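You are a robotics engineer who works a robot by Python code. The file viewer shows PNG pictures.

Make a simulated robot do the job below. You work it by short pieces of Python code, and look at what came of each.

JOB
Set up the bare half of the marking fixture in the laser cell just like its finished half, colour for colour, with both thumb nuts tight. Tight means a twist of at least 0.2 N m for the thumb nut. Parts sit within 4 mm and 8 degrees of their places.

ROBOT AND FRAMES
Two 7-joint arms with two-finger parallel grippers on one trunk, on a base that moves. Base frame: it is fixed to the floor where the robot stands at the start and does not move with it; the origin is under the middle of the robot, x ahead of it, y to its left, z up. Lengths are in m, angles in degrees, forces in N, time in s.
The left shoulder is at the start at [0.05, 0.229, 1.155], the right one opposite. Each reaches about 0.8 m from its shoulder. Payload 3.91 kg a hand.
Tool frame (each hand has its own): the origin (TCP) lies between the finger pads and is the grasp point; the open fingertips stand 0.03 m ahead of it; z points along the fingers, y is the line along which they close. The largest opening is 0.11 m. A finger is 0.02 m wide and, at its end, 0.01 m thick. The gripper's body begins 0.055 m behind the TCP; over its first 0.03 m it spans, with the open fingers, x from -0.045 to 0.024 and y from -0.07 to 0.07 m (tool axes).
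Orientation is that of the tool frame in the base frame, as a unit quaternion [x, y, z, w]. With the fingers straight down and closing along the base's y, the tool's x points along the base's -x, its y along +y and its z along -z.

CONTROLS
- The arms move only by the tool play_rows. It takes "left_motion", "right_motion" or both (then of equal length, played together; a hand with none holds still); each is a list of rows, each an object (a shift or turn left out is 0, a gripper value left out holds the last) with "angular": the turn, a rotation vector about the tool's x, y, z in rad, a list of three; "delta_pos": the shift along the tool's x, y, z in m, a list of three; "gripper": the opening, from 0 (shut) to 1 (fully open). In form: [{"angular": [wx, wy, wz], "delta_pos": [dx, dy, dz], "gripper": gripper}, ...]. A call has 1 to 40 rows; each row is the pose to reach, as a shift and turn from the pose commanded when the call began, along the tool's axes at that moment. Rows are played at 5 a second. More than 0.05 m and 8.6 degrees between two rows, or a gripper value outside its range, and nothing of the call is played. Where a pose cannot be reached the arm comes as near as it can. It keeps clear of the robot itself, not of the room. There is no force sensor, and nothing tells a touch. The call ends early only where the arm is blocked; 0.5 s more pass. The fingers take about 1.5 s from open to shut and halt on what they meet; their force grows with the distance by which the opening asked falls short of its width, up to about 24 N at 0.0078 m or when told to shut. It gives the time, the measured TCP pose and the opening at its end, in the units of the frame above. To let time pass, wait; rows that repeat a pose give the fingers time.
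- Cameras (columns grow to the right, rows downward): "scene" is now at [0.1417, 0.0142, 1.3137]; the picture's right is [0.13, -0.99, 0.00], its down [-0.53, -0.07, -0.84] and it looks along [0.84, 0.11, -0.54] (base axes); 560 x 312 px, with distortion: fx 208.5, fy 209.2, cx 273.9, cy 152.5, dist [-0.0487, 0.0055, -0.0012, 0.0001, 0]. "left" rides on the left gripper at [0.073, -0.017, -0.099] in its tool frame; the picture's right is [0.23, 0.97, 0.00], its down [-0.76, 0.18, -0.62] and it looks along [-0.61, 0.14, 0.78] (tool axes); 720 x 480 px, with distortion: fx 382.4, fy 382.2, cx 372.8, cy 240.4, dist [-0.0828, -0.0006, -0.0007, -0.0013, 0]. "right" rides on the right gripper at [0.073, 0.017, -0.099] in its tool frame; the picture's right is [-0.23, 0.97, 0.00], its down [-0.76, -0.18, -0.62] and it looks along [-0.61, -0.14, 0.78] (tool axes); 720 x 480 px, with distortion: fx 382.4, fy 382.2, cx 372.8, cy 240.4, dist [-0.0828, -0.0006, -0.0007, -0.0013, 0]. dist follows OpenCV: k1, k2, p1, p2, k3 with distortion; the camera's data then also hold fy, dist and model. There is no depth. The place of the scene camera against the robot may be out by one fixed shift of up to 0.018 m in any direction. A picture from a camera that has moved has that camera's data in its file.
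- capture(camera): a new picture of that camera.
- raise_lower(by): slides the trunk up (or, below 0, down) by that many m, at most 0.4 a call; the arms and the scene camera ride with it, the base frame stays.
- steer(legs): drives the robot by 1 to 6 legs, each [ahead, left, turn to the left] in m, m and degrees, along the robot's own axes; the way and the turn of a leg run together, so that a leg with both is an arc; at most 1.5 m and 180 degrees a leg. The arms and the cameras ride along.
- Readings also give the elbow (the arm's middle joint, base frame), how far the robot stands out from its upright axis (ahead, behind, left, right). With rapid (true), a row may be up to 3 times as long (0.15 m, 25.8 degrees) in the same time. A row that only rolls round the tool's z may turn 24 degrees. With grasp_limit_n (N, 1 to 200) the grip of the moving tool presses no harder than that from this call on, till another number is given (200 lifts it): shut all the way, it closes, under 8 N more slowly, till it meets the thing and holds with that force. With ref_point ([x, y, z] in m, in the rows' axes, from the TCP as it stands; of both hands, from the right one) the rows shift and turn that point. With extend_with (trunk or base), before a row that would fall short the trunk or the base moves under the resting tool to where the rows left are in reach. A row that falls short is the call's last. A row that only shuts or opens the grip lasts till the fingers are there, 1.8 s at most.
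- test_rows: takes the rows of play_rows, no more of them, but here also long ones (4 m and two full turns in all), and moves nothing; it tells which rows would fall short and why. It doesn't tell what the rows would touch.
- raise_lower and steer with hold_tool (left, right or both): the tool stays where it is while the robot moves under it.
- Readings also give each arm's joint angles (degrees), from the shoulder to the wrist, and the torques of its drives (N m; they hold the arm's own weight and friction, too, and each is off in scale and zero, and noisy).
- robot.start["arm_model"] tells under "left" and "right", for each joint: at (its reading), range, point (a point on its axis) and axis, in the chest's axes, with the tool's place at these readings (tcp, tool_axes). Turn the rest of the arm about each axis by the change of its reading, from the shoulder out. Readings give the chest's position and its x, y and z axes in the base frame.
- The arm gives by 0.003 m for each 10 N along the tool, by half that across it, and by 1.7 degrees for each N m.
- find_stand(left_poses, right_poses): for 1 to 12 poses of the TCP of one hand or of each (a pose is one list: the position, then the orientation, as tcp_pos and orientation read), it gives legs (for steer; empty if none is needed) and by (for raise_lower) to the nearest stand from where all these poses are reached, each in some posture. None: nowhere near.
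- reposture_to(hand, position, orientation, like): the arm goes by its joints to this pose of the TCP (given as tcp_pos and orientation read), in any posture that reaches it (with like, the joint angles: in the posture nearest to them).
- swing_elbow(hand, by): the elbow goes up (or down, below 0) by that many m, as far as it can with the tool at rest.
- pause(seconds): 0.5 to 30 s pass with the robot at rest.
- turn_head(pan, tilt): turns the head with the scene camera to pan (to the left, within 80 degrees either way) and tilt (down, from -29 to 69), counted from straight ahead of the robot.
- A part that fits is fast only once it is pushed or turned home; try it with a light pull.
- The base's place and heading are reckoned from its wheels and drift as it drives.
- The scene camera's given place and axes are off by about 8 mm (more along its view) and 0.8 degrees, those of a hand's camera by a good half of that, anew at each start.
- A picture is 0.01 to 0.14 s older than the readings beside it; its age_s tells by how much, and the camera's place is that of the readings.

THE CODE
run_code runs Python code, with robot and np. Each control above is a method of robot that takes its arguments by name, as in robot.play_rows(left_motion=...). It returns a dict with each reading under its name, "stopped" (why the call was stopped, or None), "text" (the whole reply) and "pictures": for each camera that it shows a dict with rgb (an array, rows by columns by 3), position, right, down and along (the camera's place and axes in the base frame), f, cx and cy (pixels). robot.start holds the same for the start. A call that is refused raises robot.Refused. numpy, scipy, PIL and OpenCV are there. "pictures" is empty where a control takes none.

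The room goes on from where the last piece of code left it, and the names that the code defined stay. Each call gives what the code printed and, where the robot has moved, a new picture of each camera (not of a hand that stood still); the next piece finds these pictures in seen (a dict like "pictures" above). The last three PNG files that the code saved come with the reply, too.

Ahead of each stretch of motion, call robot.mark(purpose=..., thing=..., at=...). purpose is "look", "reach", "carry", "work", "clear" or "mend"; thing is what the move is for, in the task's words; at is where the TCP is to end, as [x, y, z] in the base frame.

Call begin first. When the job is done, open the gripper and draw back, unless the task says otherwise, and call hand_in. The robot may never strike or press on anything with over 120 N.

Request:
begin()

```text
The code runs in /workdir/runs/start0.
t: 0.0
left_tcp_pos: [0.3805, 0.1701, 1.2631]
left_orientation: [-0.001, 1.0, 0.0, 0.001]
left_width: 0.1102
left_joint angles: [128.0, 37.8, -84.4, 93.0, 124.3, -115.2, 64.7]
left_joint torques: [10.92, -2.06, 5.21, -2.73, 0.0, 0.1, 0.1]
left_elbow: [0.2524, 0.4031, 1.3162]
right_tcp_pos: [0.3003, -0.1817, 1.2457]
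right_orientation: [0.001, 1.0, 0.0, 0.0]
right_width: 0.1099
right_joint angles: [126.9, 46.2, -76.1, 110.7, -48.0, 115.2, -102.3]
right_joint torques: [11.35, -2.13, 4.37, -3.44, 0.0, -0.22, 0.05]
right_elbow: [0.2285, -0.4395, 1.2965]
trunk travel left (down, up): [-0.375, 0.128]
robot x, y, heading: [-0.0014, -0.0028, -0.3]
stands out: [0.426, 0.295, 0.468, 0.504]
chest position: [0.0003, -0.0008, 1.1554]
chest axes: [[1.0, 0.0, 0.0], [0.0, 1.0, 0.0], [0.0, 0.0, 1.0]]
head pan, tilt: [7.2, 32.5]
at 0 s; pictures: scene, right, left
```

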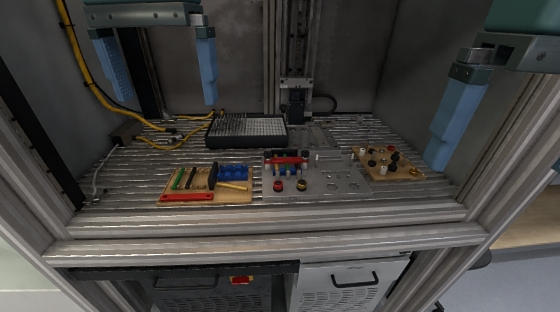

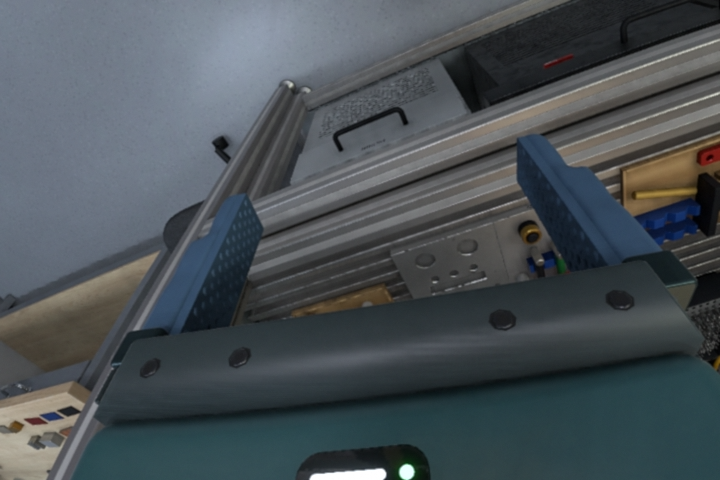

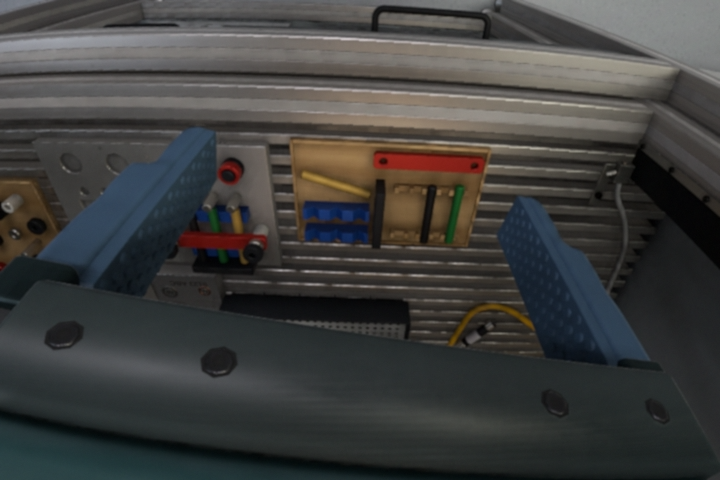

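```python
import cv2, json
from PIL import Image
S=robot.start
print(S.keys())
for k,p in S['pictures'].items():
    print(k,{a:(b if a!='rgb' else b.shape) for a,b in p.items()})
def crop(p,box,s,fn):
    im=p['rgb'] if isinstance(p,dict) else p
    x0,y0,x1,y1=box
    c=cv2.resize(np.ascontiguousarray(im[y0:y1,x0:x1]),None,fx=s,fy=s,interpolation=cv2.INTER_CUBIC)
    Image.fromarray(c).save(fn)
crop(S['pictures']['scene'],(140,110,440,220),5,'a.png')
crop(S['pictures']['left'],(0,110,520,320),3,'b.png')
crop(S['pictures']['right'],(360,130,720,330),4,'c.png')
print(json.dumps(S['arm_model']))
```

```text
dict_keys(['stopped', 'text', 't', 'left_tcp_pos', 'left_orientation', 'left_width', 'left_joint angles', 'left_joint torques', 'left_elbow', 'right_tcp_pos', 'right_orientation', 'right_width', 'right_joint angles', 'right_joint torques', 'right_elbow', 'trunk travel left (down, up)', 'robot x, y, heading', 'stands out', 'chest position', 'chest axes', 'head pan, tilt', 'pictures', 'arm_model'])
scene {'position': array([0.1417, 0.0142, 1.3137]), 'right': array([ 0.1255, -0.9921,  0.    ]), 'down': array([-0.5331, -0.0674, -0.8433]), 'along': array([ 0.8367,  0.1058, -0.5374]), 'f': 208.5, 'cx': 273.9, 'cy': 152.5, 'fy': 209.2, 'dist': array([-0.0487,  0.0055, -0.0012,  0.0001,  0.    ]), 'model': 'radial', 'age_s': 0.093, 'rgb': (312, 560, 3)}
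right {'position': array([ 0.2272, -0.1663,  1.3451]), 'right': array([ 2.263e-01,  9.740e-01, -5.000e-04]), 'down': array([ 0.7621, -0.1768,  0.6229]), 'along': array([ 0.6066, -0.1414, -0.7823]), 'f': 382.4, 'cx': 372.8, 'cy': 240.4, 'fy': 382.2, 'dist': array([-0.0828, -0.0006, -0.0007, -0.0013,  0.    ]), 'model': 'radial', 'age_s': 0.082, 'rgb': (480, 720, 3)}
left {'position': array([0.3074, 0.1523, 1.3615]), 'right': array([-0.2279,  0.9737, -0.0021]), 'down': array([0.7606, 0.1794, 0.6238]), 'along': array([ 0.6078,  0.1406, -0.7816]), 'f': 382.4, 'cx': 372.8, 'cy': 240.4, 'fy': 382.2, 'dist': array([-0.0828, -0.0006, -0.0007, -0.0013,  0.    ]), 'model': 'radial', 'age_s': 0.088, 'rgb': (480, 720, 3)}
{"left": {"at": [127.98, 37.77, -84.42, 92.98, 124.25, -115.17, 64.69], "range": [[-66.0, 170.0], [-23.0, 147.0], [-147.0, 147.0], [2.0, 144.0], [-164.0, 164.0], [-115.0, 115.0], [-172.0, 172.0]], "point": [[0.05, 0.1646, 0.0], [0.05, 0.229, 0.0], [0.108, 0.286, 0.0452], [0.2516, 0.4031, 0.1598], [0.3017, 0.3361, 0.2109], [0.3808, 0.1693, 0.2978], [0.3808, 0.1692, 0.2428]], "axis": [[0.0, -1.0, 0.0], [-0.6153, 0.0, 0.7883], [-0.6231, -0.6124, -0.4864], [0.6594, -0.0769, -0.7479], [-0.3877, 0.8175, -0.4259], [-0.9036, -0.4285, 0.0], [-0.0003, 0.0006, 1.0]], "slides": [false, false, false, false, false, false, false], "tcp": [0.3808, 0.1692, 0.1078], "tool_axes": [[-1.0, -0.0011, -0.0003], [-0.0011, 1.0, -0.0006], [0.0003, -0.0006, -1.0]]}, "right": {"at": [126.88, 46.17, -76.1, 110.72, -48.01, 115.16, -102.32], "range": [[-66.0, 170.0], [-23.0, 147.0], [-147.0, 147.0], [2.0, 144.0], [-164.0, 164.0], [-115.0, 115.0], [-172.0, 172.0]], "point": [[0.05, -0.1646, 0.0], [0.05, -0.229, 0.0], [0.1015, -0.2961, 0.0387], [0.23, -0.4392, 0.1411], [0.2619, -0.3631, 0.1941], [0.3013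, -0.1827, 0.2809], [0.3013, -0.1827, 0.2259]], "axis": [[0.0, -1.0, 0.0], [0.6002, 0.0, -0.7999], [0.5539, -0.7214, 0.4156], [-0.7212, -0.1663, 0.6725], [0.1931, 0.884, 0.4258], [-0.9769, 0.2135, -0.0001], [0.0002, 0.0006, -1.0]], "slides": [false, false, false, false, false, false, false], "tcp": [0.3013, -0.1826, 0.0909], "tool_axes": [[-1.0, 0.0001, -0.0002], [0.0001, 1.0, 0.0006], [0.0002, 0.0006, -1.0]]}}
at 0 s; pictures: a.png, b.png, c.png
```

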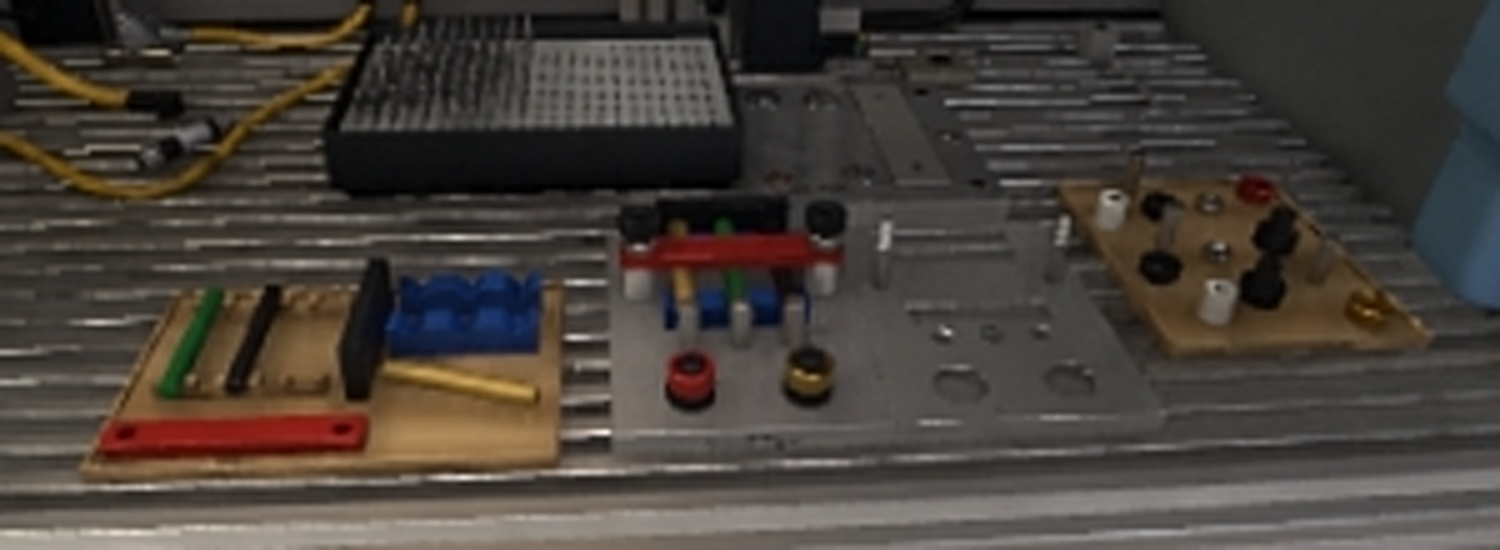

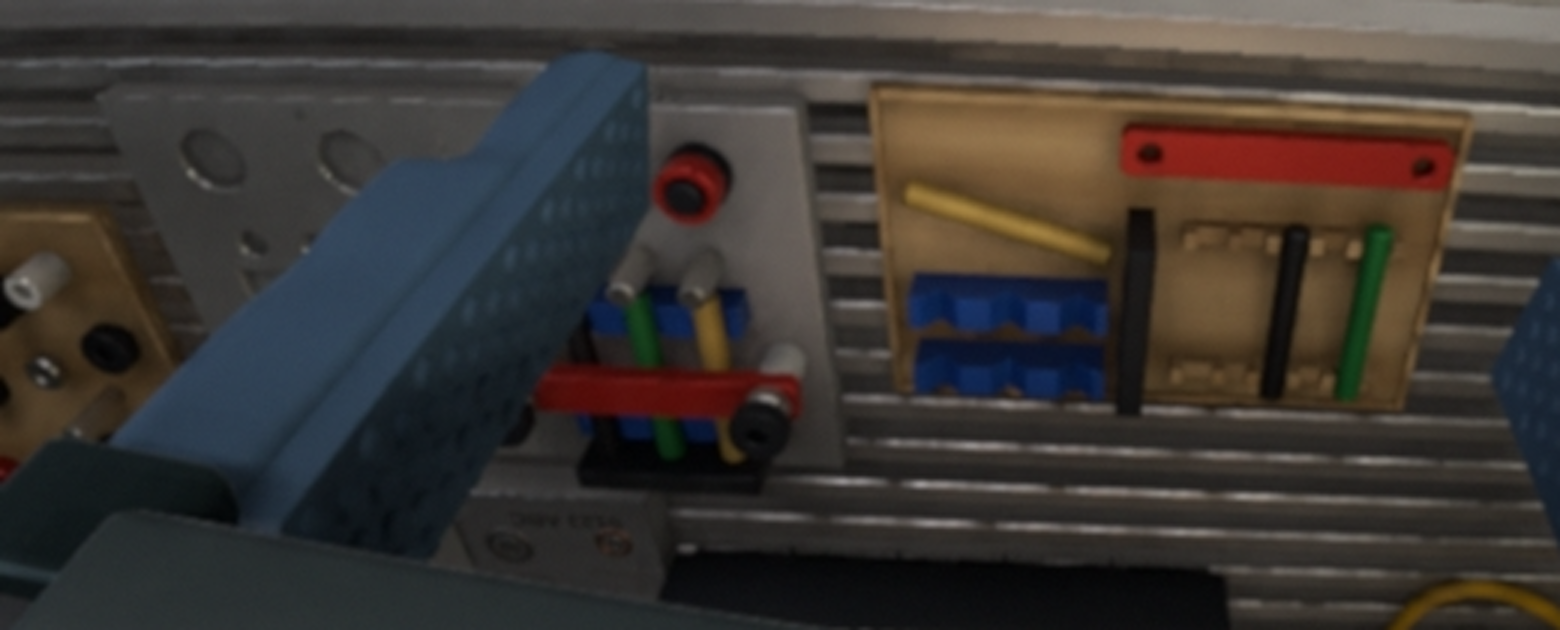

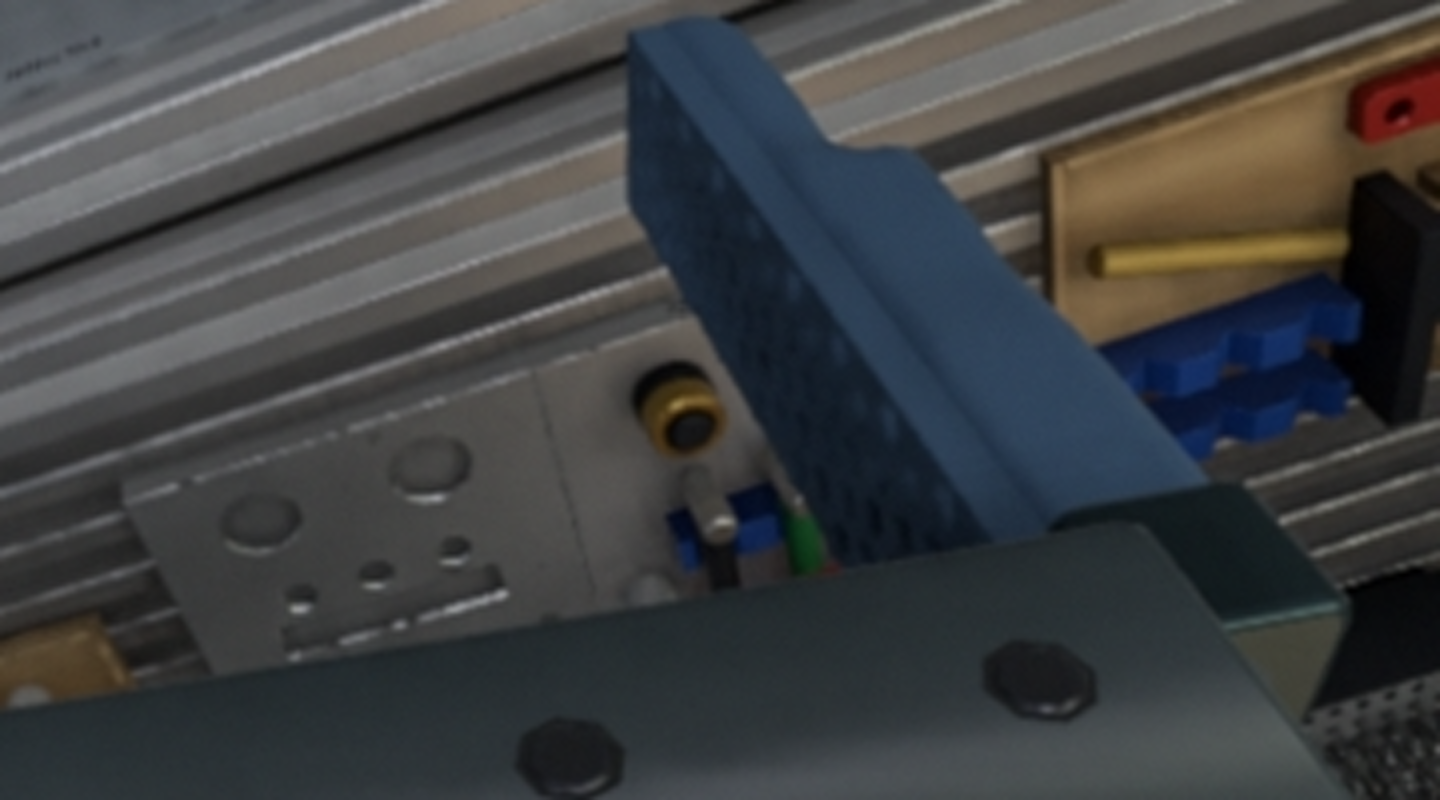

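```python
from scipy.spatial.transform import Rotation as Rot
def K_of(p): return np.array([[p['f'],0,p['cx']],[0,p.get('fy',p['f']),p['cy']],[0,0,1.]])
def Rc(p): 
    M=np.stack([p['right'],p['down'],p['along']],1)
    u,s,vt=np.linalg.svd(M); return u@vt
def ray(p,uv):
    n=cv2.undistortPointsIter(np.array(uv,float).reshape(-1,1,2),K_of(p),np.array(p['dist']),None,None,(3,50,1e-9)).reshape(-1,2)
    d=np.c_[n,np.ones(len(n))]@Rc(p).T
    d/=np.linalg.norm(d,axis=1)[:,None]
    return d[0] if np.ndim(uv)==1 else d
def proj(p,X):
    X=np.array(X,float); Xc=(X.reshape(-1,3)-p['position'])@Rc(p)
    uv,_=cv2.projectPoints(Xc,np.zeros(3),np.zeros(3),K_of(p),np.array(p['dist']))
    uv=uv.reshape(-1,2)
    return uv[0] if X.ndim==1 else uv
def onz(p,uv,z):
    d=ray(p,uv); o=p['position']
    if d.ndim==1: return o+d*(z-o[2])/d[2]
    return o+d*((z-o[2])/d[:,2])[:,None]
def tri(obs):
    A=np.zeros((3,3));b=np.zeros(3)
    for p,uv in obs:
        d=ray(p,uv);M=np.eye(3)-np.outer(d,d);A+=M;b+=M@p['position']
    X=np.linalg.solve(A,b)
    return X,[np.round(proj(p,X)-uv,1) for p,uv in obs]
np.set_printoptions(precision=4,suppress=True,linewidth=160)
P0=S['pictures']
sc=lambda x,y:(140+(x+.5)/5-.5,110+(y+.5)/5-.5)
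lf=lambda x,y:((x+.5)/3-.5,110+(y+.5)/3-.5)
rt=lambda x,y:(360+(x+.5)/4-.5,130+(y+.5)/4-.5)
print('pocketR',tri([(P0['scene'],sc(1070,380)),(P0['left'],lf(213,158)),(P0['right'],rt(260,522))]))
print('pocketR LR',tri([(P0['left'],lf(213,158)),(P0['right'],rt(260,522))]))
print('pocketL',tri([(P0['scene'],sc(960,383)),(P0['left'],lf(352,160)),(P0['right'],rt(430,466))]))
print('yellow end',tri([(P0['scene'],sc(536,393)),(P0['left'],lf(910,192)),(P0['right'],rt(1098,262))]))
print('bar hole',tri([(P0['scene'],sc(342,428)),(P0['left'],lf(1150,153)),(P0['right'],rt(1400,110))]))
print('tray corner',tri([(P0['scene'],sc(558,458)),(P0['left'],lf(872,88)),(P0['right'],rt(1045,155))]))
def ortho(p,z,xr,yr,res=0.0005):
    xs=np.arange(xr[1],xr[0],-res); ys=np.arange(yr[1],yr[0],-res)
    X,Y=np.meshgrid(xs,ys,indexing='ij')
    uv=proj(p,np.c_[X.ravel(),Y.ravel(),np.full(X.size,z)]).reshape(*X.shape,2).astype(np.float32)
    return cv2.remap(p['rgb'],uv[...,0],uv[...,1],cv2.INTER_CUBIC)
crop(S['pictures']['scene'],(0,0,560,312),3,'a.png')
```

```text
pocketR (array([ 0.5989, -0.1677,  0.9346]), [array([ 6.9, -0.9]), array([ 9.5, -1.1]), array([ 6. , -0.3])])
pocketR LR (array([ 0.5975, -0.1767,  0.9385]), [array([ 0.9, -1.9]), array([-0. ,  1.8])])
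pocketL (array([ 0.5878, -0.1058,  0.9341]), [array([ 6.5, -0.4]), array([ 8.9, -0.9]), array([6.2, 0.1])])
yellow end (array([0.5592, 0.1265, 0.9236]), [array([5.6, 0.4]), array([ 6.6, -0. ]), array([ 6.4, -0.4])])
bar hole (array([0.5182, 0.2219, 0.9244]), [array([5.7, 0.5]), array([6.2, 0.4]), array([ 6.3, -1.2])])
tray corner (array([0.5175, 0.105 , 0.918 ]), [array([6.1, 0.7]), array([ 7. , -0.2]), array([7.1, 0.2])])
at 0 s; pictures: a.png
```

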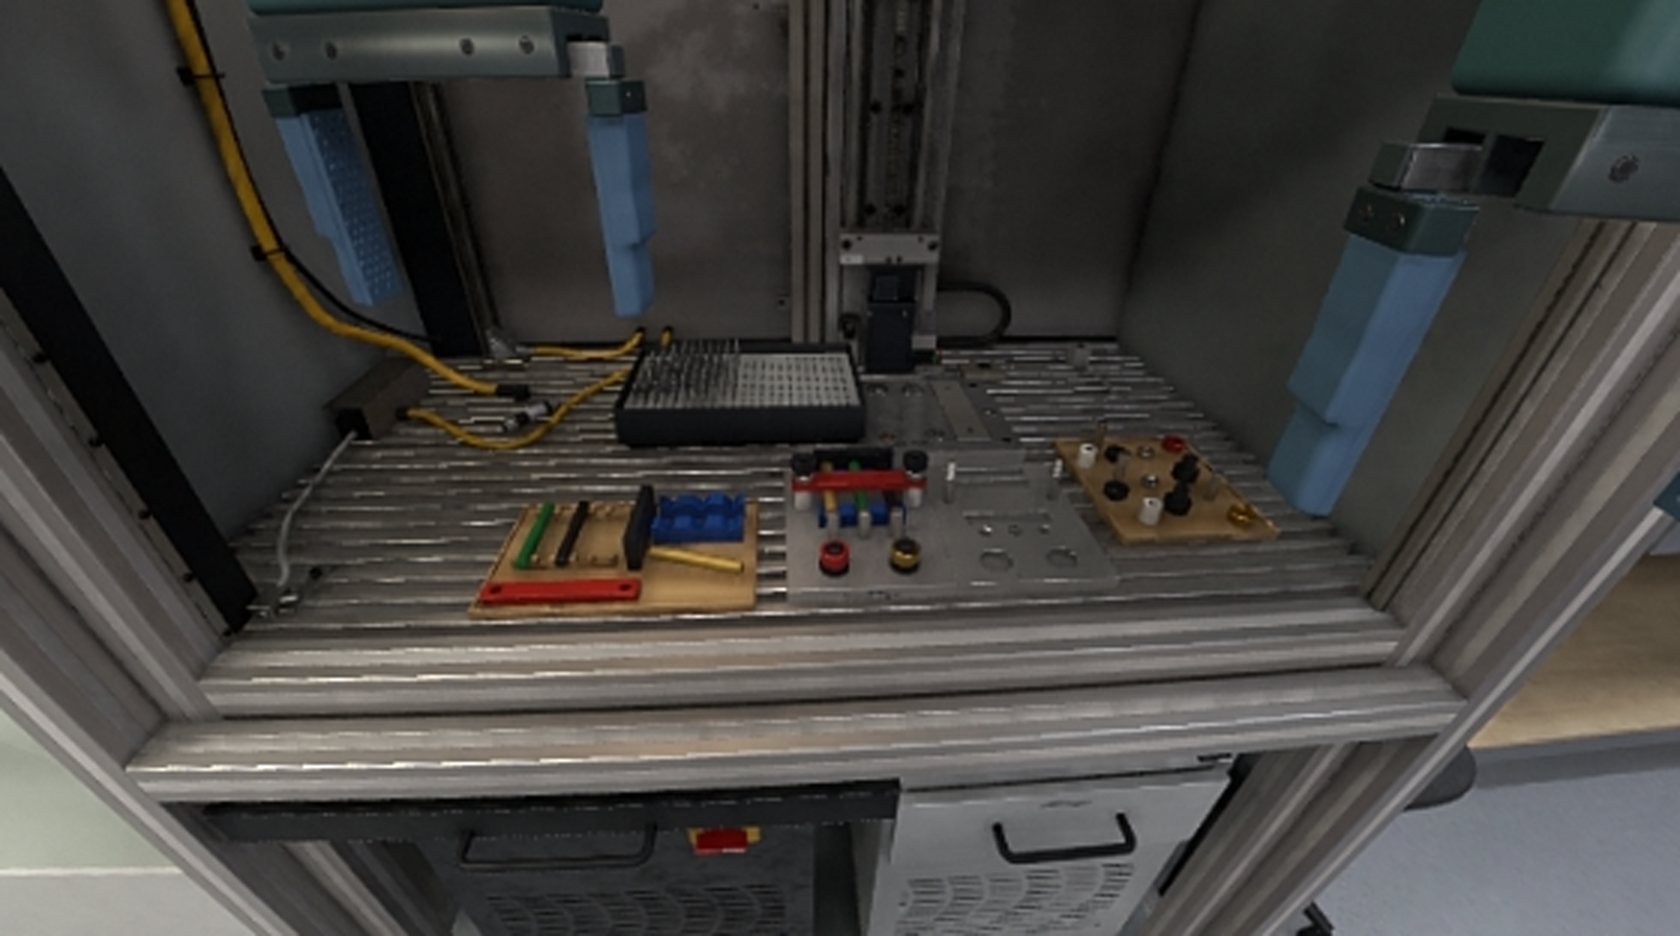

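```python
o1=ortho(P0['left'],0.935,(0.45,0.80),(-0.40,0.42),0.0005)
o2=ortho(P0['scene'],0.935,(0.45,0.85),(-0.40,0.42),0.0005)
Image.fromarray(np.vstack([o1,o2])).save('a.png')
robot.mark(purpose='look',thing='laser cell headroom',at=S['right_tcp_pos'])
r=robot.turn_head(pan=-3,tilt=0)
print(r['text'])
Pup=r['pictures']
print(Pup.keys())
if 'scene' in Pup: crop(Pup['scene'],(0,0,560,312),3,'b.png')
```

```text
t: 1.4
left_tcp_pos: [0.3805, 0.1701, 1.2631]
left_orientation: [-0.001, 1.0, 0.0, 0.001]
left_width: 0.1102
left_joint angles: [128.0, 37.8, -84.4, 93.0, 124.3, -115.2, 64.7]
left_joint torques: [11.23, -1.85, 4.85, -3.04, 0.05, 0.07, 0.09]
left_elbow: [0.2524, 0.4031, 1.3162]
right_tcp_pos: [0.3003, -0.1817, 1.2457]
right_orientation: [0.001, 1.0, 0.0, 0.0]
right_width: 0.1099
right_joint angles: [126.9, 46.2, -76.1, 110.7, -48.0, 115.2, -102.3]
right_joint torques: [11.32, -2.04, 4.42, -3.5, 0.0, -0.21, 0.03]
right_elbow: [0.2285, -0.4395, 1.2965]
trunk travel left (down, up): [-0.375, 0.128]
robot x, y, heading: [-0.0014, -0.0028, -0.3]
stands out: [0.426, 0.295, 0.468, 0.504]
chest position: [0.0003, -0.0008, 1.1554]
chest axes: [[1.0, 0.0, 0.0], [0.0, 1.0, 0.0], [0.0, 0.0, 1.0]]
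head pan, tilt: [-3.0, 0.0]
dict_keys([])
at 1 s; pictures: scene, a.png
```

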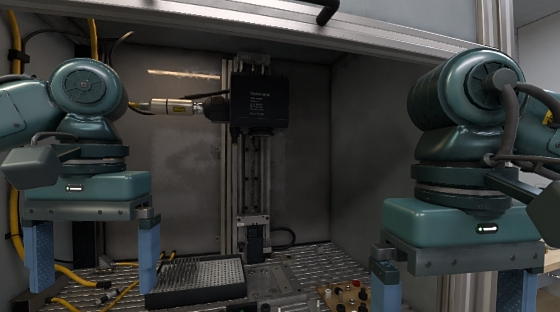

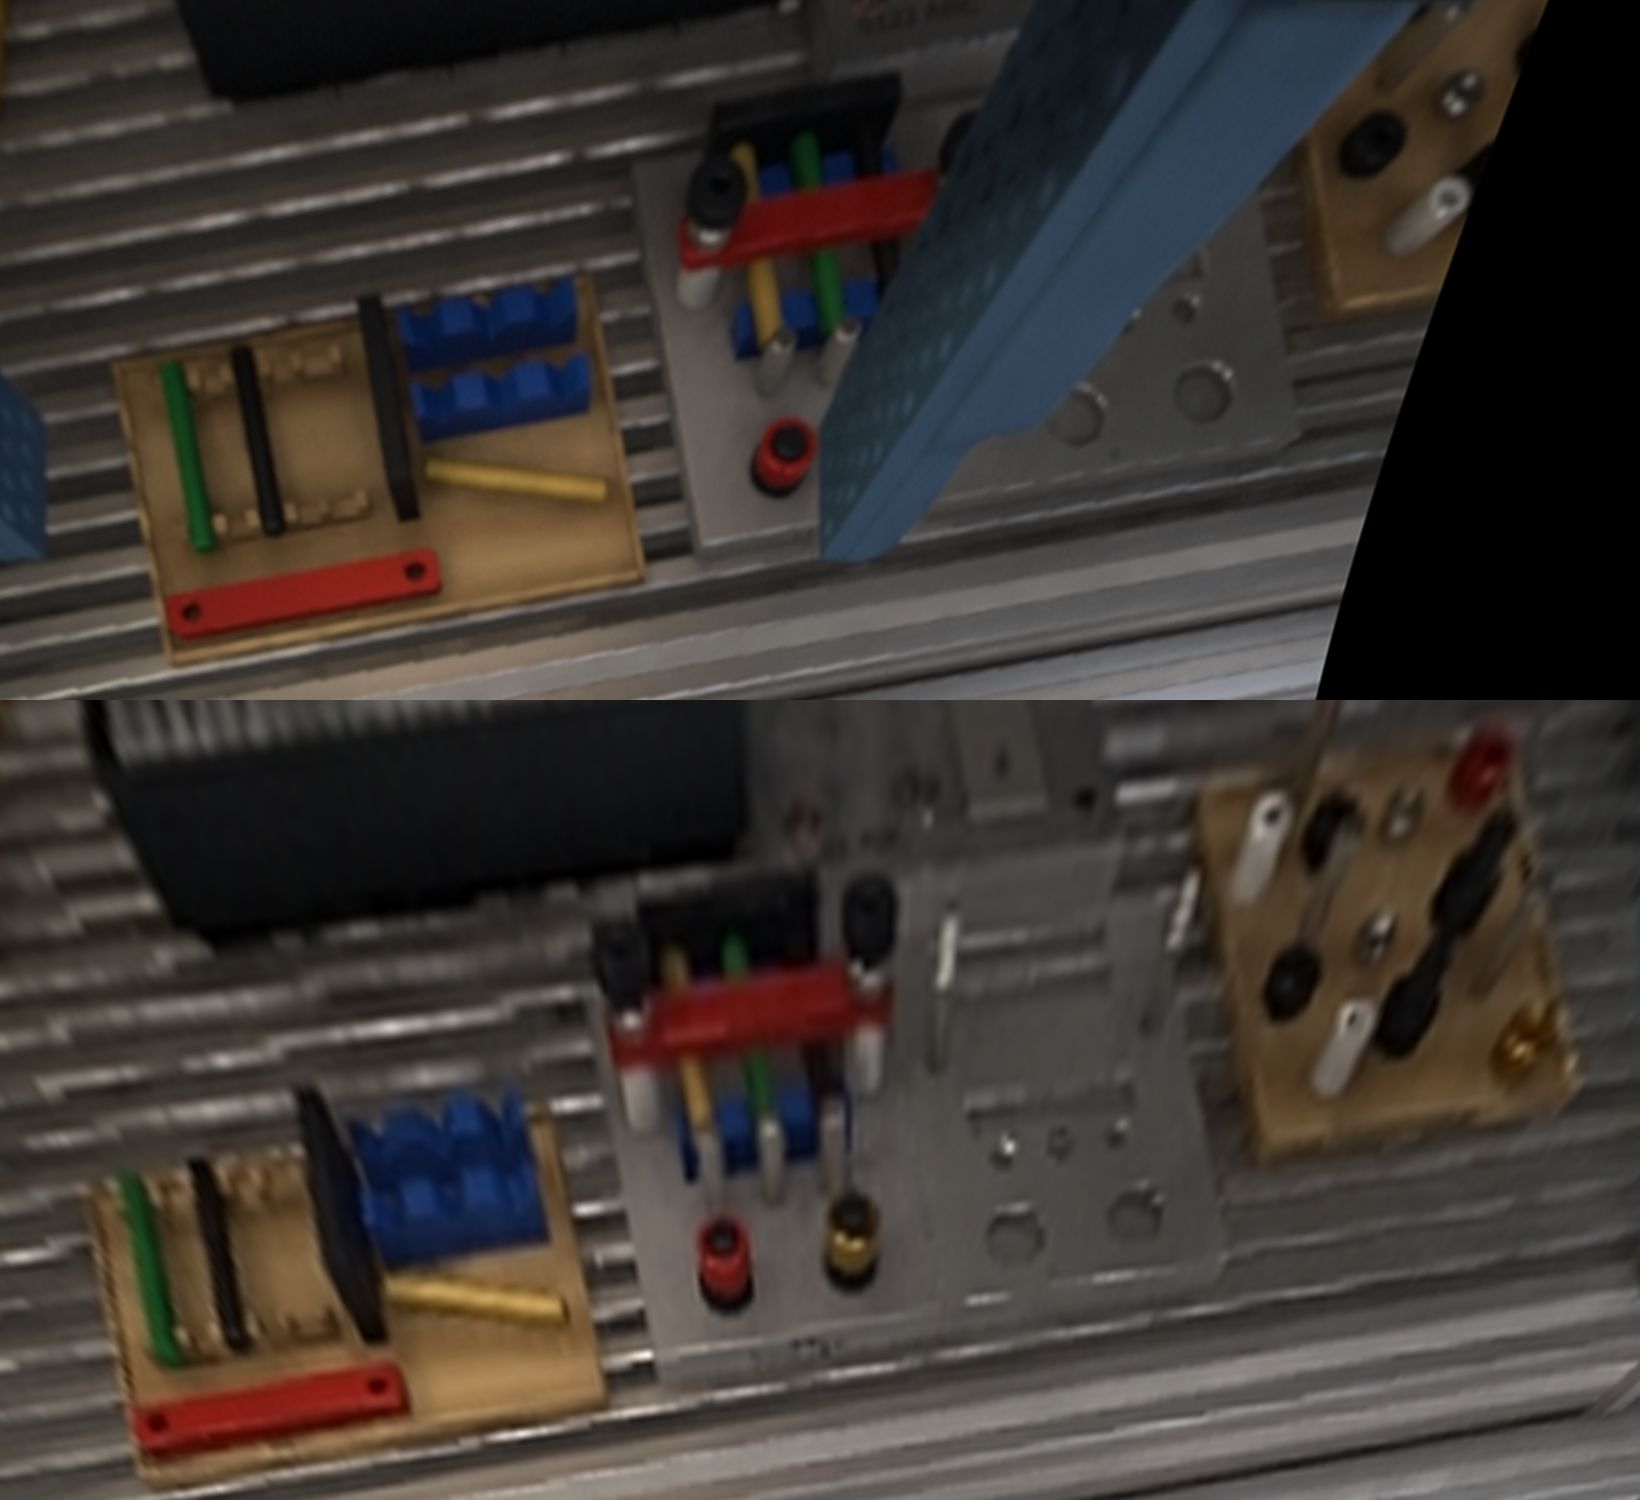

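```python
Pup=seen['scene']
crop(Pup,(0,0,560,312),3,'a.png')
print({a:b for a,b in Pup.items() if a!='rgb'})
for nm,uv in dict(lens=(260,135),headbot=(260,127),door1=(300,42),door2=(200,26),door3=(420,68),handle=(322,24)).items():
    d=ray(Pup,uv);o=Pup['position']
    print(nm,[np.round(o+d*(x-o[0])/d[0],3) for x in (0.4,0.45,0.5,0.7,0.8,0.9)])
for uv in [(135/3,770/3),(1460/3,712/3),(205/3,685/3),(1420/3,665/3),(1385/3,608/3),(230/3,635/3),(1120/3,340/3),(440/3,352/3)]:
    print(uv,onz(P0['scene'],uv,0.92))
import inspect
print([m for m in dir(robot) if not m.startswith('_')])
```

```text
{'position': array([ 0.1476, -0.0062,  1.3813]), 'right': array([-0.0517, -0.9987,  0.    ]), 'down': array([-0.0004,  0.    , -1.    ]), 'along': array([ 0.9987, -0.0517, -0.0004]), 'f': 208.5, 'cx': 273.9, 'cy': 152.5, 'fy': 209.2, 'dist': array([-0.0487,  0.0055, -0.0012,  0.0001,  0.    ]), 'model': 'radial', 'age_s': 0.1}
lens [array([ 0.4  , -0.002,  1.402]), array([ 0.45 , -0.002,  1.406]), array([ 0.5  , -0.001,  1.411]), array([0.7  , 0.002, 1.427]), array([0.8  , 0.004, 1.436]), array([0.9  , 0.005, 1.444])]
headbot [array([ 0.4  , -0.002,  1.412]), array([ 0.45 , -0.002,  1.418]), array([ 0.5  , -0.001,  1.424]), array([0.7  , 0.002, 1.448]), array([0.8  , 0.004, 1.46 ]), array([0.9  , 0.005, 1.473])]
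door1 [array([ 0.4  , -0.052,  1.517]), array([ 0.45 , -0.061,  1.544]), array([ 0.5  , -0.07 ,  1.571]), array([ 0.7  , -0.105,  1.679]), array([ 0.8  , -0.123,  1.733]), array([ 0.9  , -0.141,  1.786])]
door2 [array([0.4  , 0.071, 1.534]), array([0.45 , 0.086, 1.565]), array([0.5  , 0.101, 1.595]), array([0.7  , 0.162, 1.716]), array([0.8  , 0.193, 1.777]), array([0.9  , 0.223, 1.838])]
door3 [array([ 0.4  , -0.209,  1.49 ]), array([ 0.45 , -0.249,  1.512]), array([ 0.5  , -0.29 ,  1.533]), array([ 0.7 , -0.45,  1.62]), array([ 0.8  , -0.531,  1.663]), array([ 0.9  , -0.611,  1.706])]
handle [array([ 0.4  , -0.079,  1.541]), array([ 0.45 , -0.094,  1.573]), array([ 0.5  , -0.109,  1.605]), array([ 0.7  , -0.167,  1.731]), array([ 0.8  , -0.196,  1.795]), array([ 0.9  , -0.225,  1.858])]
(45.0, 256.6666666666667) [0.302  0.5067 0.92  ]
(486.6666666666667, 237.33333333333334) [ 0.4659 -0.421   0.92  ]
(68.33333333333333, 228.33333333333334) [0.3708 0.5227 0.92  ]
(473.3333333333333, 221.66666666666666) [ 0.5094 -0.419   0.92  ]
(461.6666666666667, 202.66666666666666) [ 0.5728 -0.4288  0.92  ]
(76.66666666666667, 211.66666666666666) [0.4178 0.5485 0.92  ]
(373.3333333333333, 113.33333333333333) [ 1.1818 -0.3613  0.92  ]
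(146.66666666666666, 117.33333333333333) [0.9923 0.7495 0.92  ]
['Refused', 'start']
at 1 s; pictures: a.png
```

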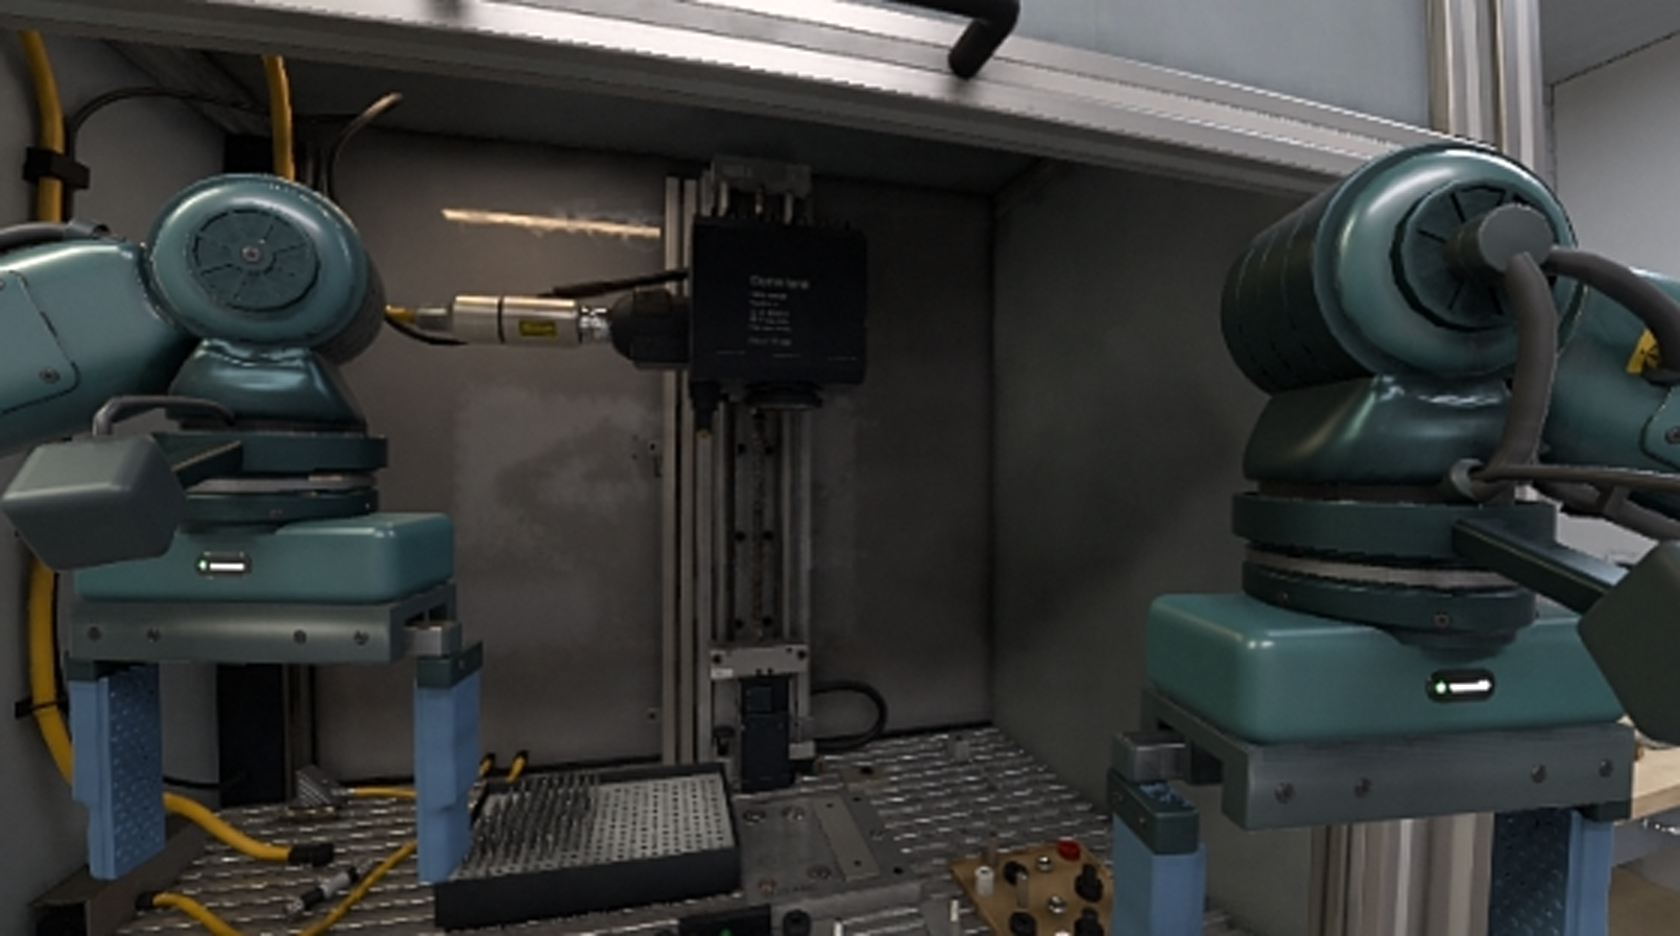

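```python
qd=lambda yaw: (Rot.from_euler('z',yaw,degrees=True)*Rot.from_quat([0,1,0,0])).as_quat().tolist()
for nm,kw in dict(r1=dict(right_poses=[[0.80,-0.30,0.95]+qd(10),[0.72,-0.10,1.02]+qd(10),[0.6,-0.1,0.96]+qd(10)]),
                  l1=dict(left_poses=[[0.52,0.30,0.95]+qd(10),[0.73,-0.13,1.0]+qd(10),[0.6,-0.1,0.96]+qd(10)])).items():
    try:
        r=robot.find_stand(**kw);print(nm,r['text'])
    except Exception as e: print(e)
robot.mark(purpose='look',thing='floor gap to the laser cell',at=S['right_tcp_pos'])
r=robot.turn_head(pan=0,tilt=62)
r=robot.capture(camera='scene')
Pdn=r['pictures']['scene']
crop(Pdn,(0,0,560,312),3,'a.png')
print({a:b for a,b in Pdn.items() if a!='rgb'})
```

```text
r1 legs: [[0.15, -0.075, 0.0], [0.0, 0.0, 30.0]]
by: 0.0
l1 legs: [[0.15, -0.225, 0.0], [0.0, 0.0, -15.0]]
by: 0.0
{'position': array([ 0.1069, -0.0002,  1.2634]), 'right': array([-0.0017, -1.    ,  0.    ]), 'down': array([-0.8835,  0.0015, -0.4685]), 'along': array([ 0.4685, -0.0008, -0.8835]), 'f': 208.5, 'cx': 273.9, 'cy': 152.5, 'fy': 209.2, 'dist': array([-0.0487,  0.0055, -0.0012,  0.0001,  0.    ]), 'model': 'radial', 'age_s': 0.079}
at 3 s; pictures: scene, a.png
```

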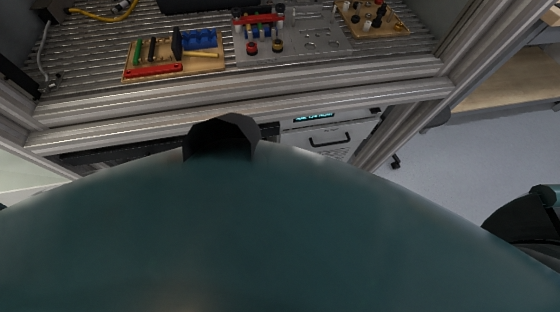

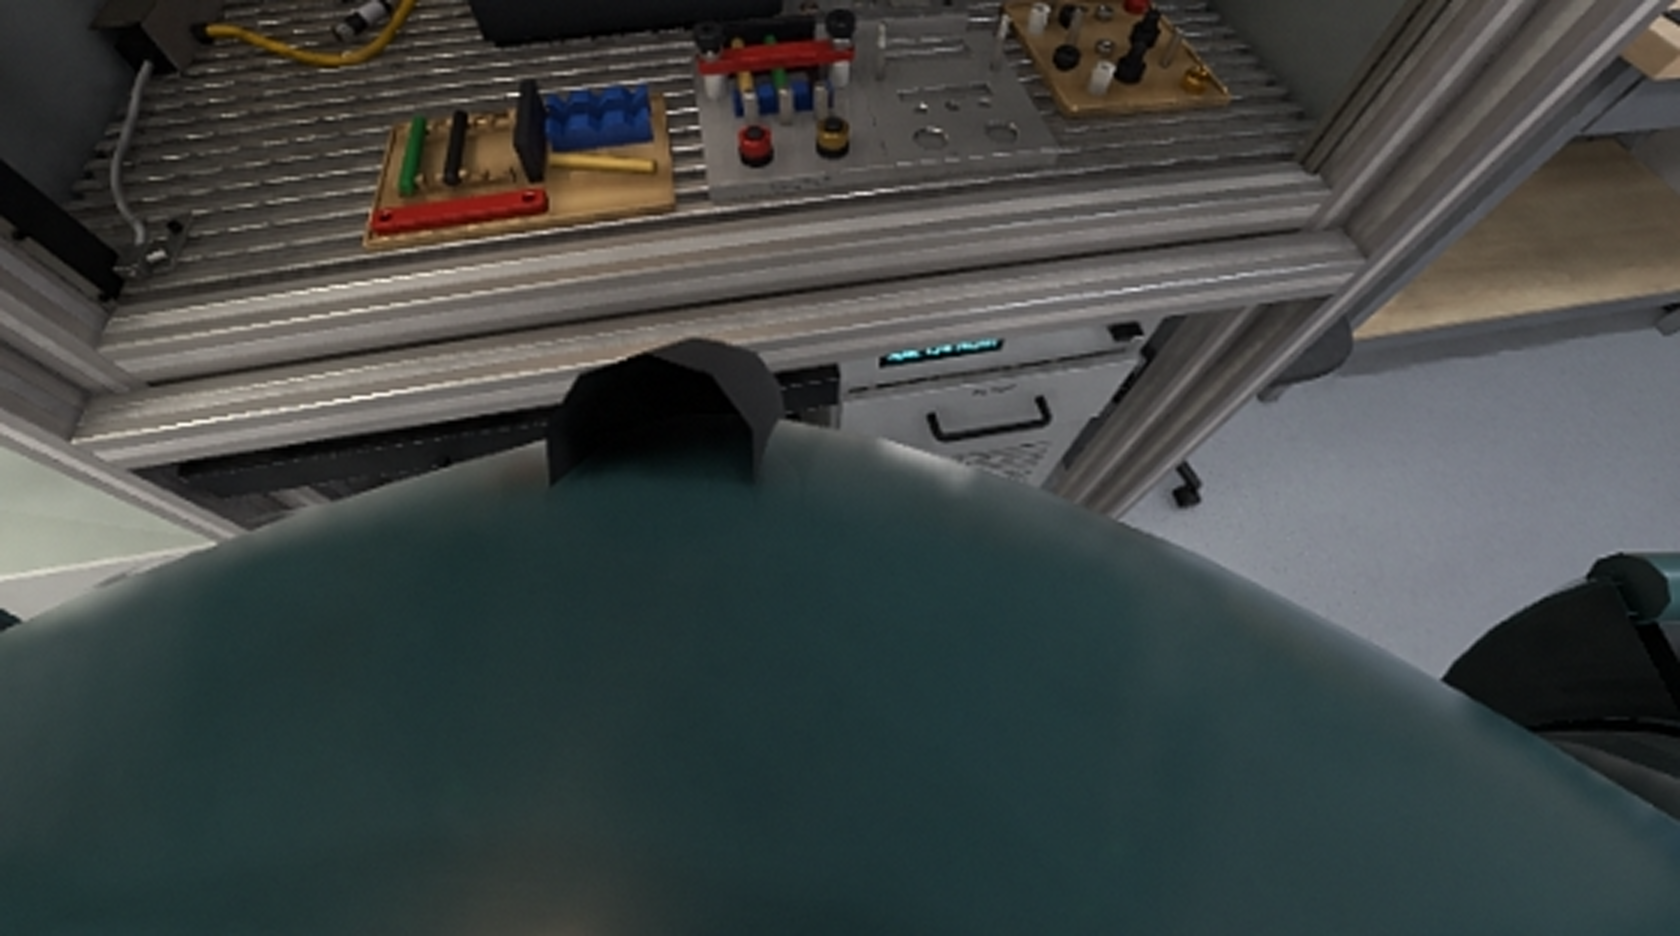

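```python
crop(P0['right'],(200,40,520,260),5,'a.png')
crop(P0['left'],(0,0,720,200),2.3,'b.png')
th=np.radians(10); U=np.array([np.cos(th),np.sin(th),0]);V=np.array([-np.sin(th),np.cos(th),0])
uvz=lambda X:np.array([X@U,X@V,X[2]])
t3=lambda x,y:((x+.5)/3-.5,(y+.5)/3-.5)
for o in ([(P0['right'],(341,150)),(P0['scene'],t3(1122,818)),(Pdn,t3(1040,400))],
          [(P0['right'],(407,124)),(P0['scene'],t3(997,825)),(Pdn,t3(932,415))],
          [(P0['right'],(335,133)),(P0['scene'],t3(1130,850)),(Pdn,t3(1047,423))],
          [(P0['right'],(401,109)),(P0['scene'],t3(1005,858)),(Pdn,t3(938,437))],
          [(P0['left'],(378,10)),(P0['scene'],t3(645,858))],
          [(P0['left'],(487,16)),(P0['scene'],t3(462,862))]):
    X,e=tri(o);print(uvz(X),e)
# plane through a line seen by camera, intersect two planes
def plane(p,a,b):
    n=np.cross(ray(p,a),ray(p,b));n/=np.linalg.norm(n);return n,n@p['position']
def line_at_v(pl,v):
    A=np.array([q[0] for q in pl]+[V]);b=np.array([q[1] for q in pl]+[v]);return uvz(np.linalg.lstsq(A,b,rcond=None)[0])
pl=[plane(P0['scene'],t3(135,770),t3(1460,712)),plane(P0['left'],(200,44),(640,66))]
print(line_at_v(pl,0),line_at_v(pl,-.3))
# right post line
print([uvz(onz(P0['scene'],t3(*a),z)) for a in [(1460,712),(1385,608),(1420,665)] for z in (0.88,0.92)])
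```

```text
[ 0.5444 -0.4289  0.4835] [array([3., 2.]), array([ 0.8, -0.1]), array([0.8, 1.5])]
[ 0.5392 -0.2573  0.4983] [array([3. , 2.1]), array([1. , 0.1]), array([0.5, 1.4])]
[ 0.4979 -0.4188  0.4942] [array([4.1, 2.7]), array([1.6, 0.2]), array([0.6, 1.8])]
[ 0.5013 -0.257   0.4969] [array([3.3, 2.1]), array([ 1.1, -0.5]), array([0.6, 1.9])]
[0.3923 0.1128 0.7845] [array([ 5.1, -3.2]), array([ 3., -2.])]
[0.3894 0.2578 0.7887] [array([ 4.4, -2.4]), array([ 2.8, -1.4])]
[0.4344 0.     0.8426] [ 0.444  -0.3     0.8274]
[array([ 0.4114, -0.5448,  0.88  ]), array([ 0.3866, -0.4955,  0.92  ]), array([ 0.5263, -0.5737,  0.88  ]), array([ 0.4908, -0.5218,  0.92  ]), array([ 0.4591, -0.5509,  0.88  ]), array([ 0.4299, -0.5011,  0.92  ])]
at 3 s; pictures: a.png, b.png
```

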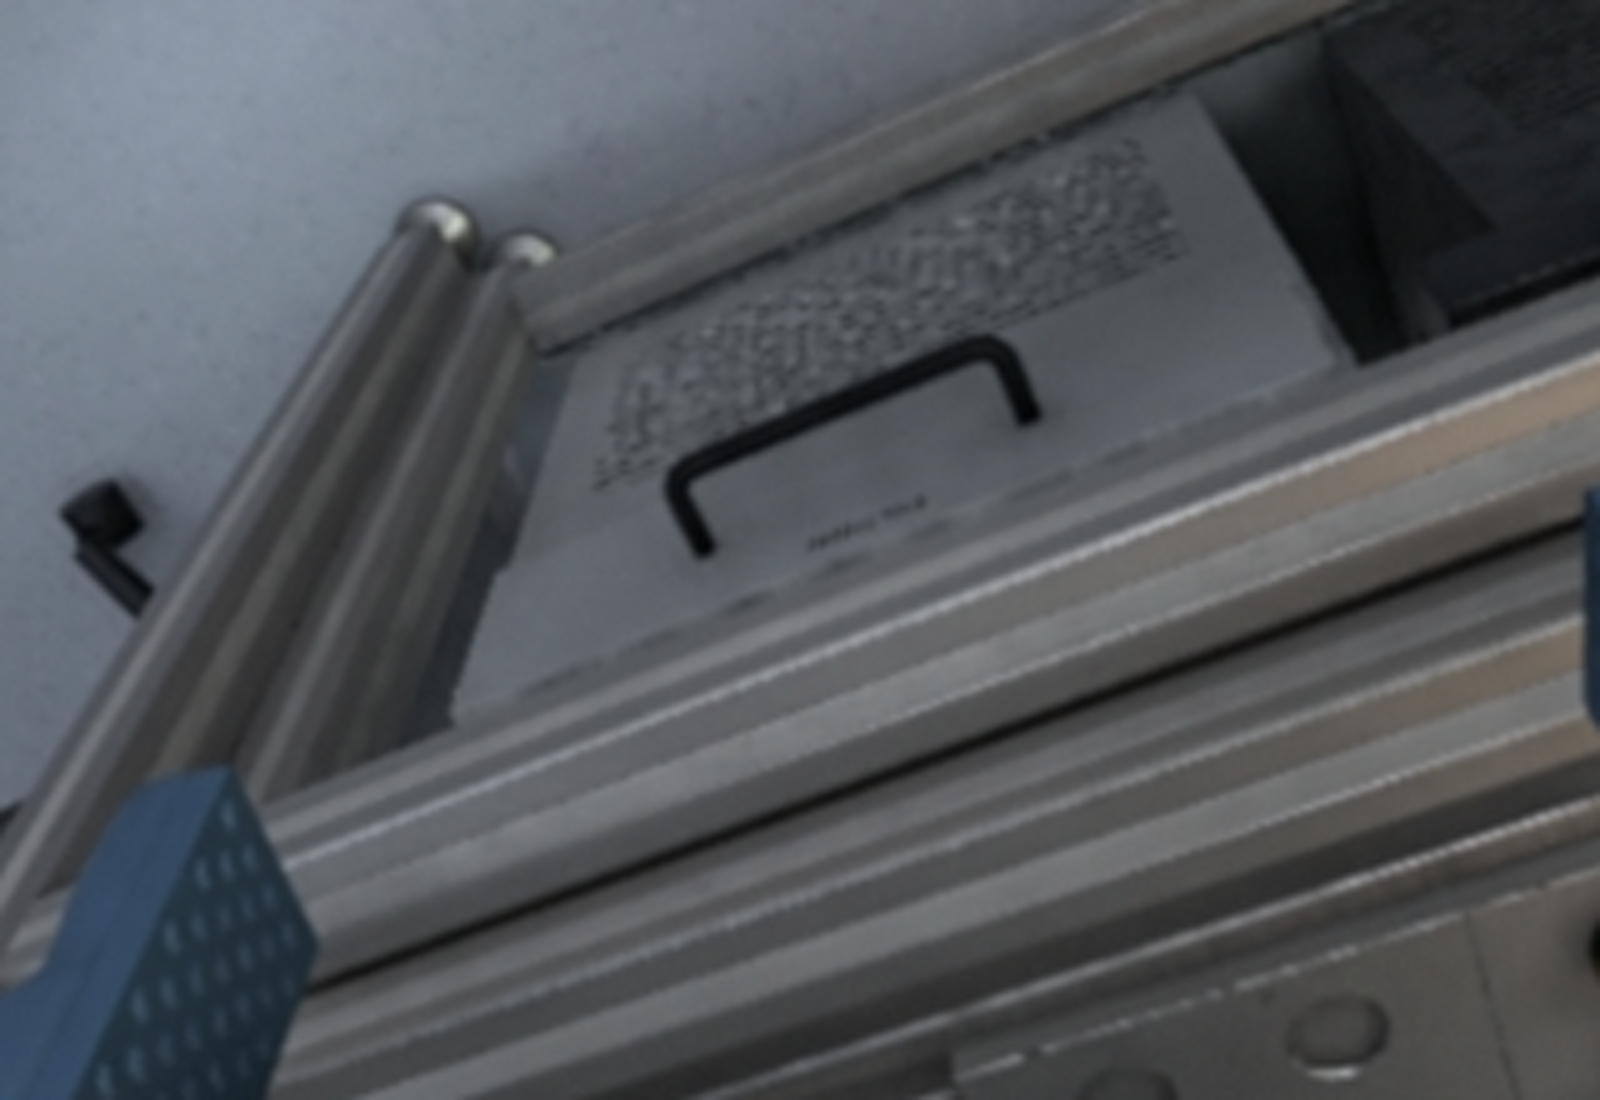

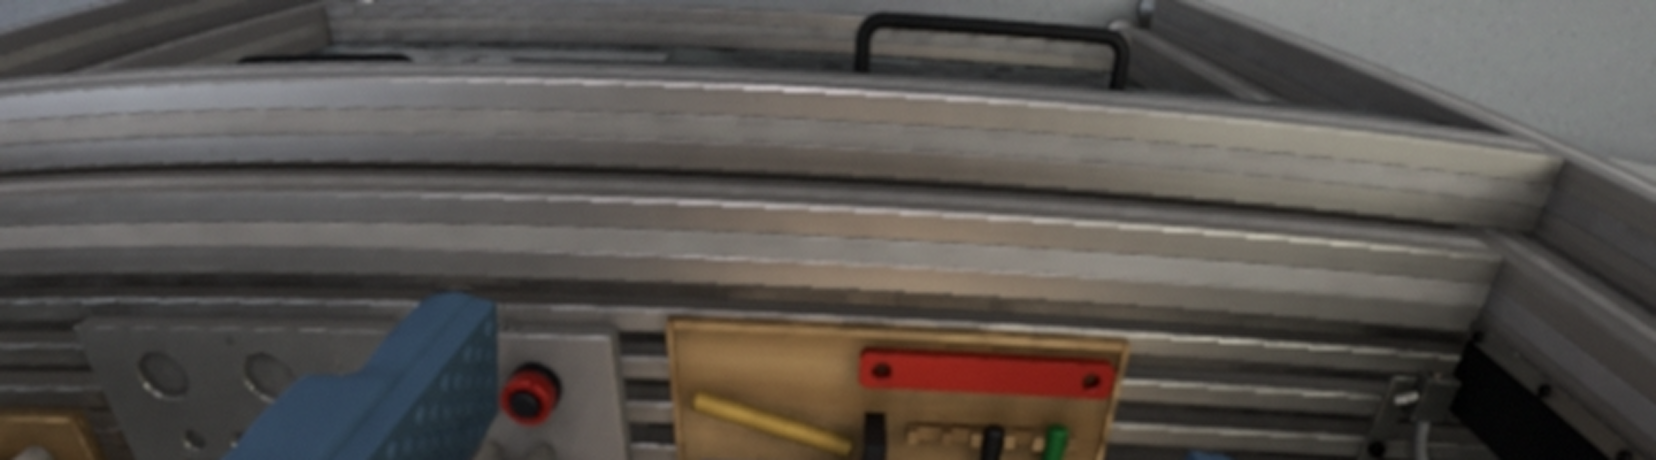

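```python
for a in [(288,87),(306,93)]: print(uvz(onz(P0['right'],a,0.02)))
for a in [(310,91),(435,40)]: print([uvz(onz(P0['right'],a,z)) for z in (0.05,0.1,0.15)])
print([uvz(onz(P0['left'],(1145/2.3,10/2.3),0.02)),uvz(onz(P0['left'],(1120/2.3,28/2.3),0.02))])
AM=S['arm_model']
def fk(side,q):
    m=AM[side]; R=np.eye(3);t=np.zeros(3);pts=[]
    for i in range(7):
        p=np.array(m['point'][i]);a=np.array(m['axis'][i]);a/=np.linalg.norm(a)
        pts.append(R@p+t)
        Ri=Rot.from_rotvec(a*np.radians(q[i]-m['at'][i])).as_matrix()
        t=t+R@(p-Ri@p);R=R@Ri
    return R@np.array(m['tcp'])+t,R@np.array(m['tool_axes']).T,np.array(pts)
for s in ('left','right'):
    q=np.array(AM[s]['at']);
    for e in (2,15,30,45):
        q[3]=e;_,_,pts=fk(s,q);print(s,e,np.linalg.norm(pts[5]-pts[1]))
```

```text
[ 0.4388 -0.621   0.02  ]
[ 0.4816 -0.5746  0.02  ]
[array([ 0.4746, -0.5507,  0.05  ]), array([ 0.4638, -0.5373,  0.1   ]), array([ 0.453 , -0.5239,  0.15  ])]
[array([ 0.4859, -0.1171,  0.05  ]), array([ 0.4747, -0.1204,  0.1   ]), array([ 0.4634, -0.1237,  0.15  ])]
[array([0.4423, 0.4887, 0.02  ]), array([0.4674, 0.4593, 0.02  ])]
left 2 0.6105826298285051
left 15 0.6099907350488135
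left 30 0.599571194418336
left 45 0.5788957836773586
right 2 0.610628155583732
right 15 0.6100252740769209
right 30 0.599592498909405
right 45 0.5789034722724233
at 3 s; pictures: none, as the robot has not moved
```

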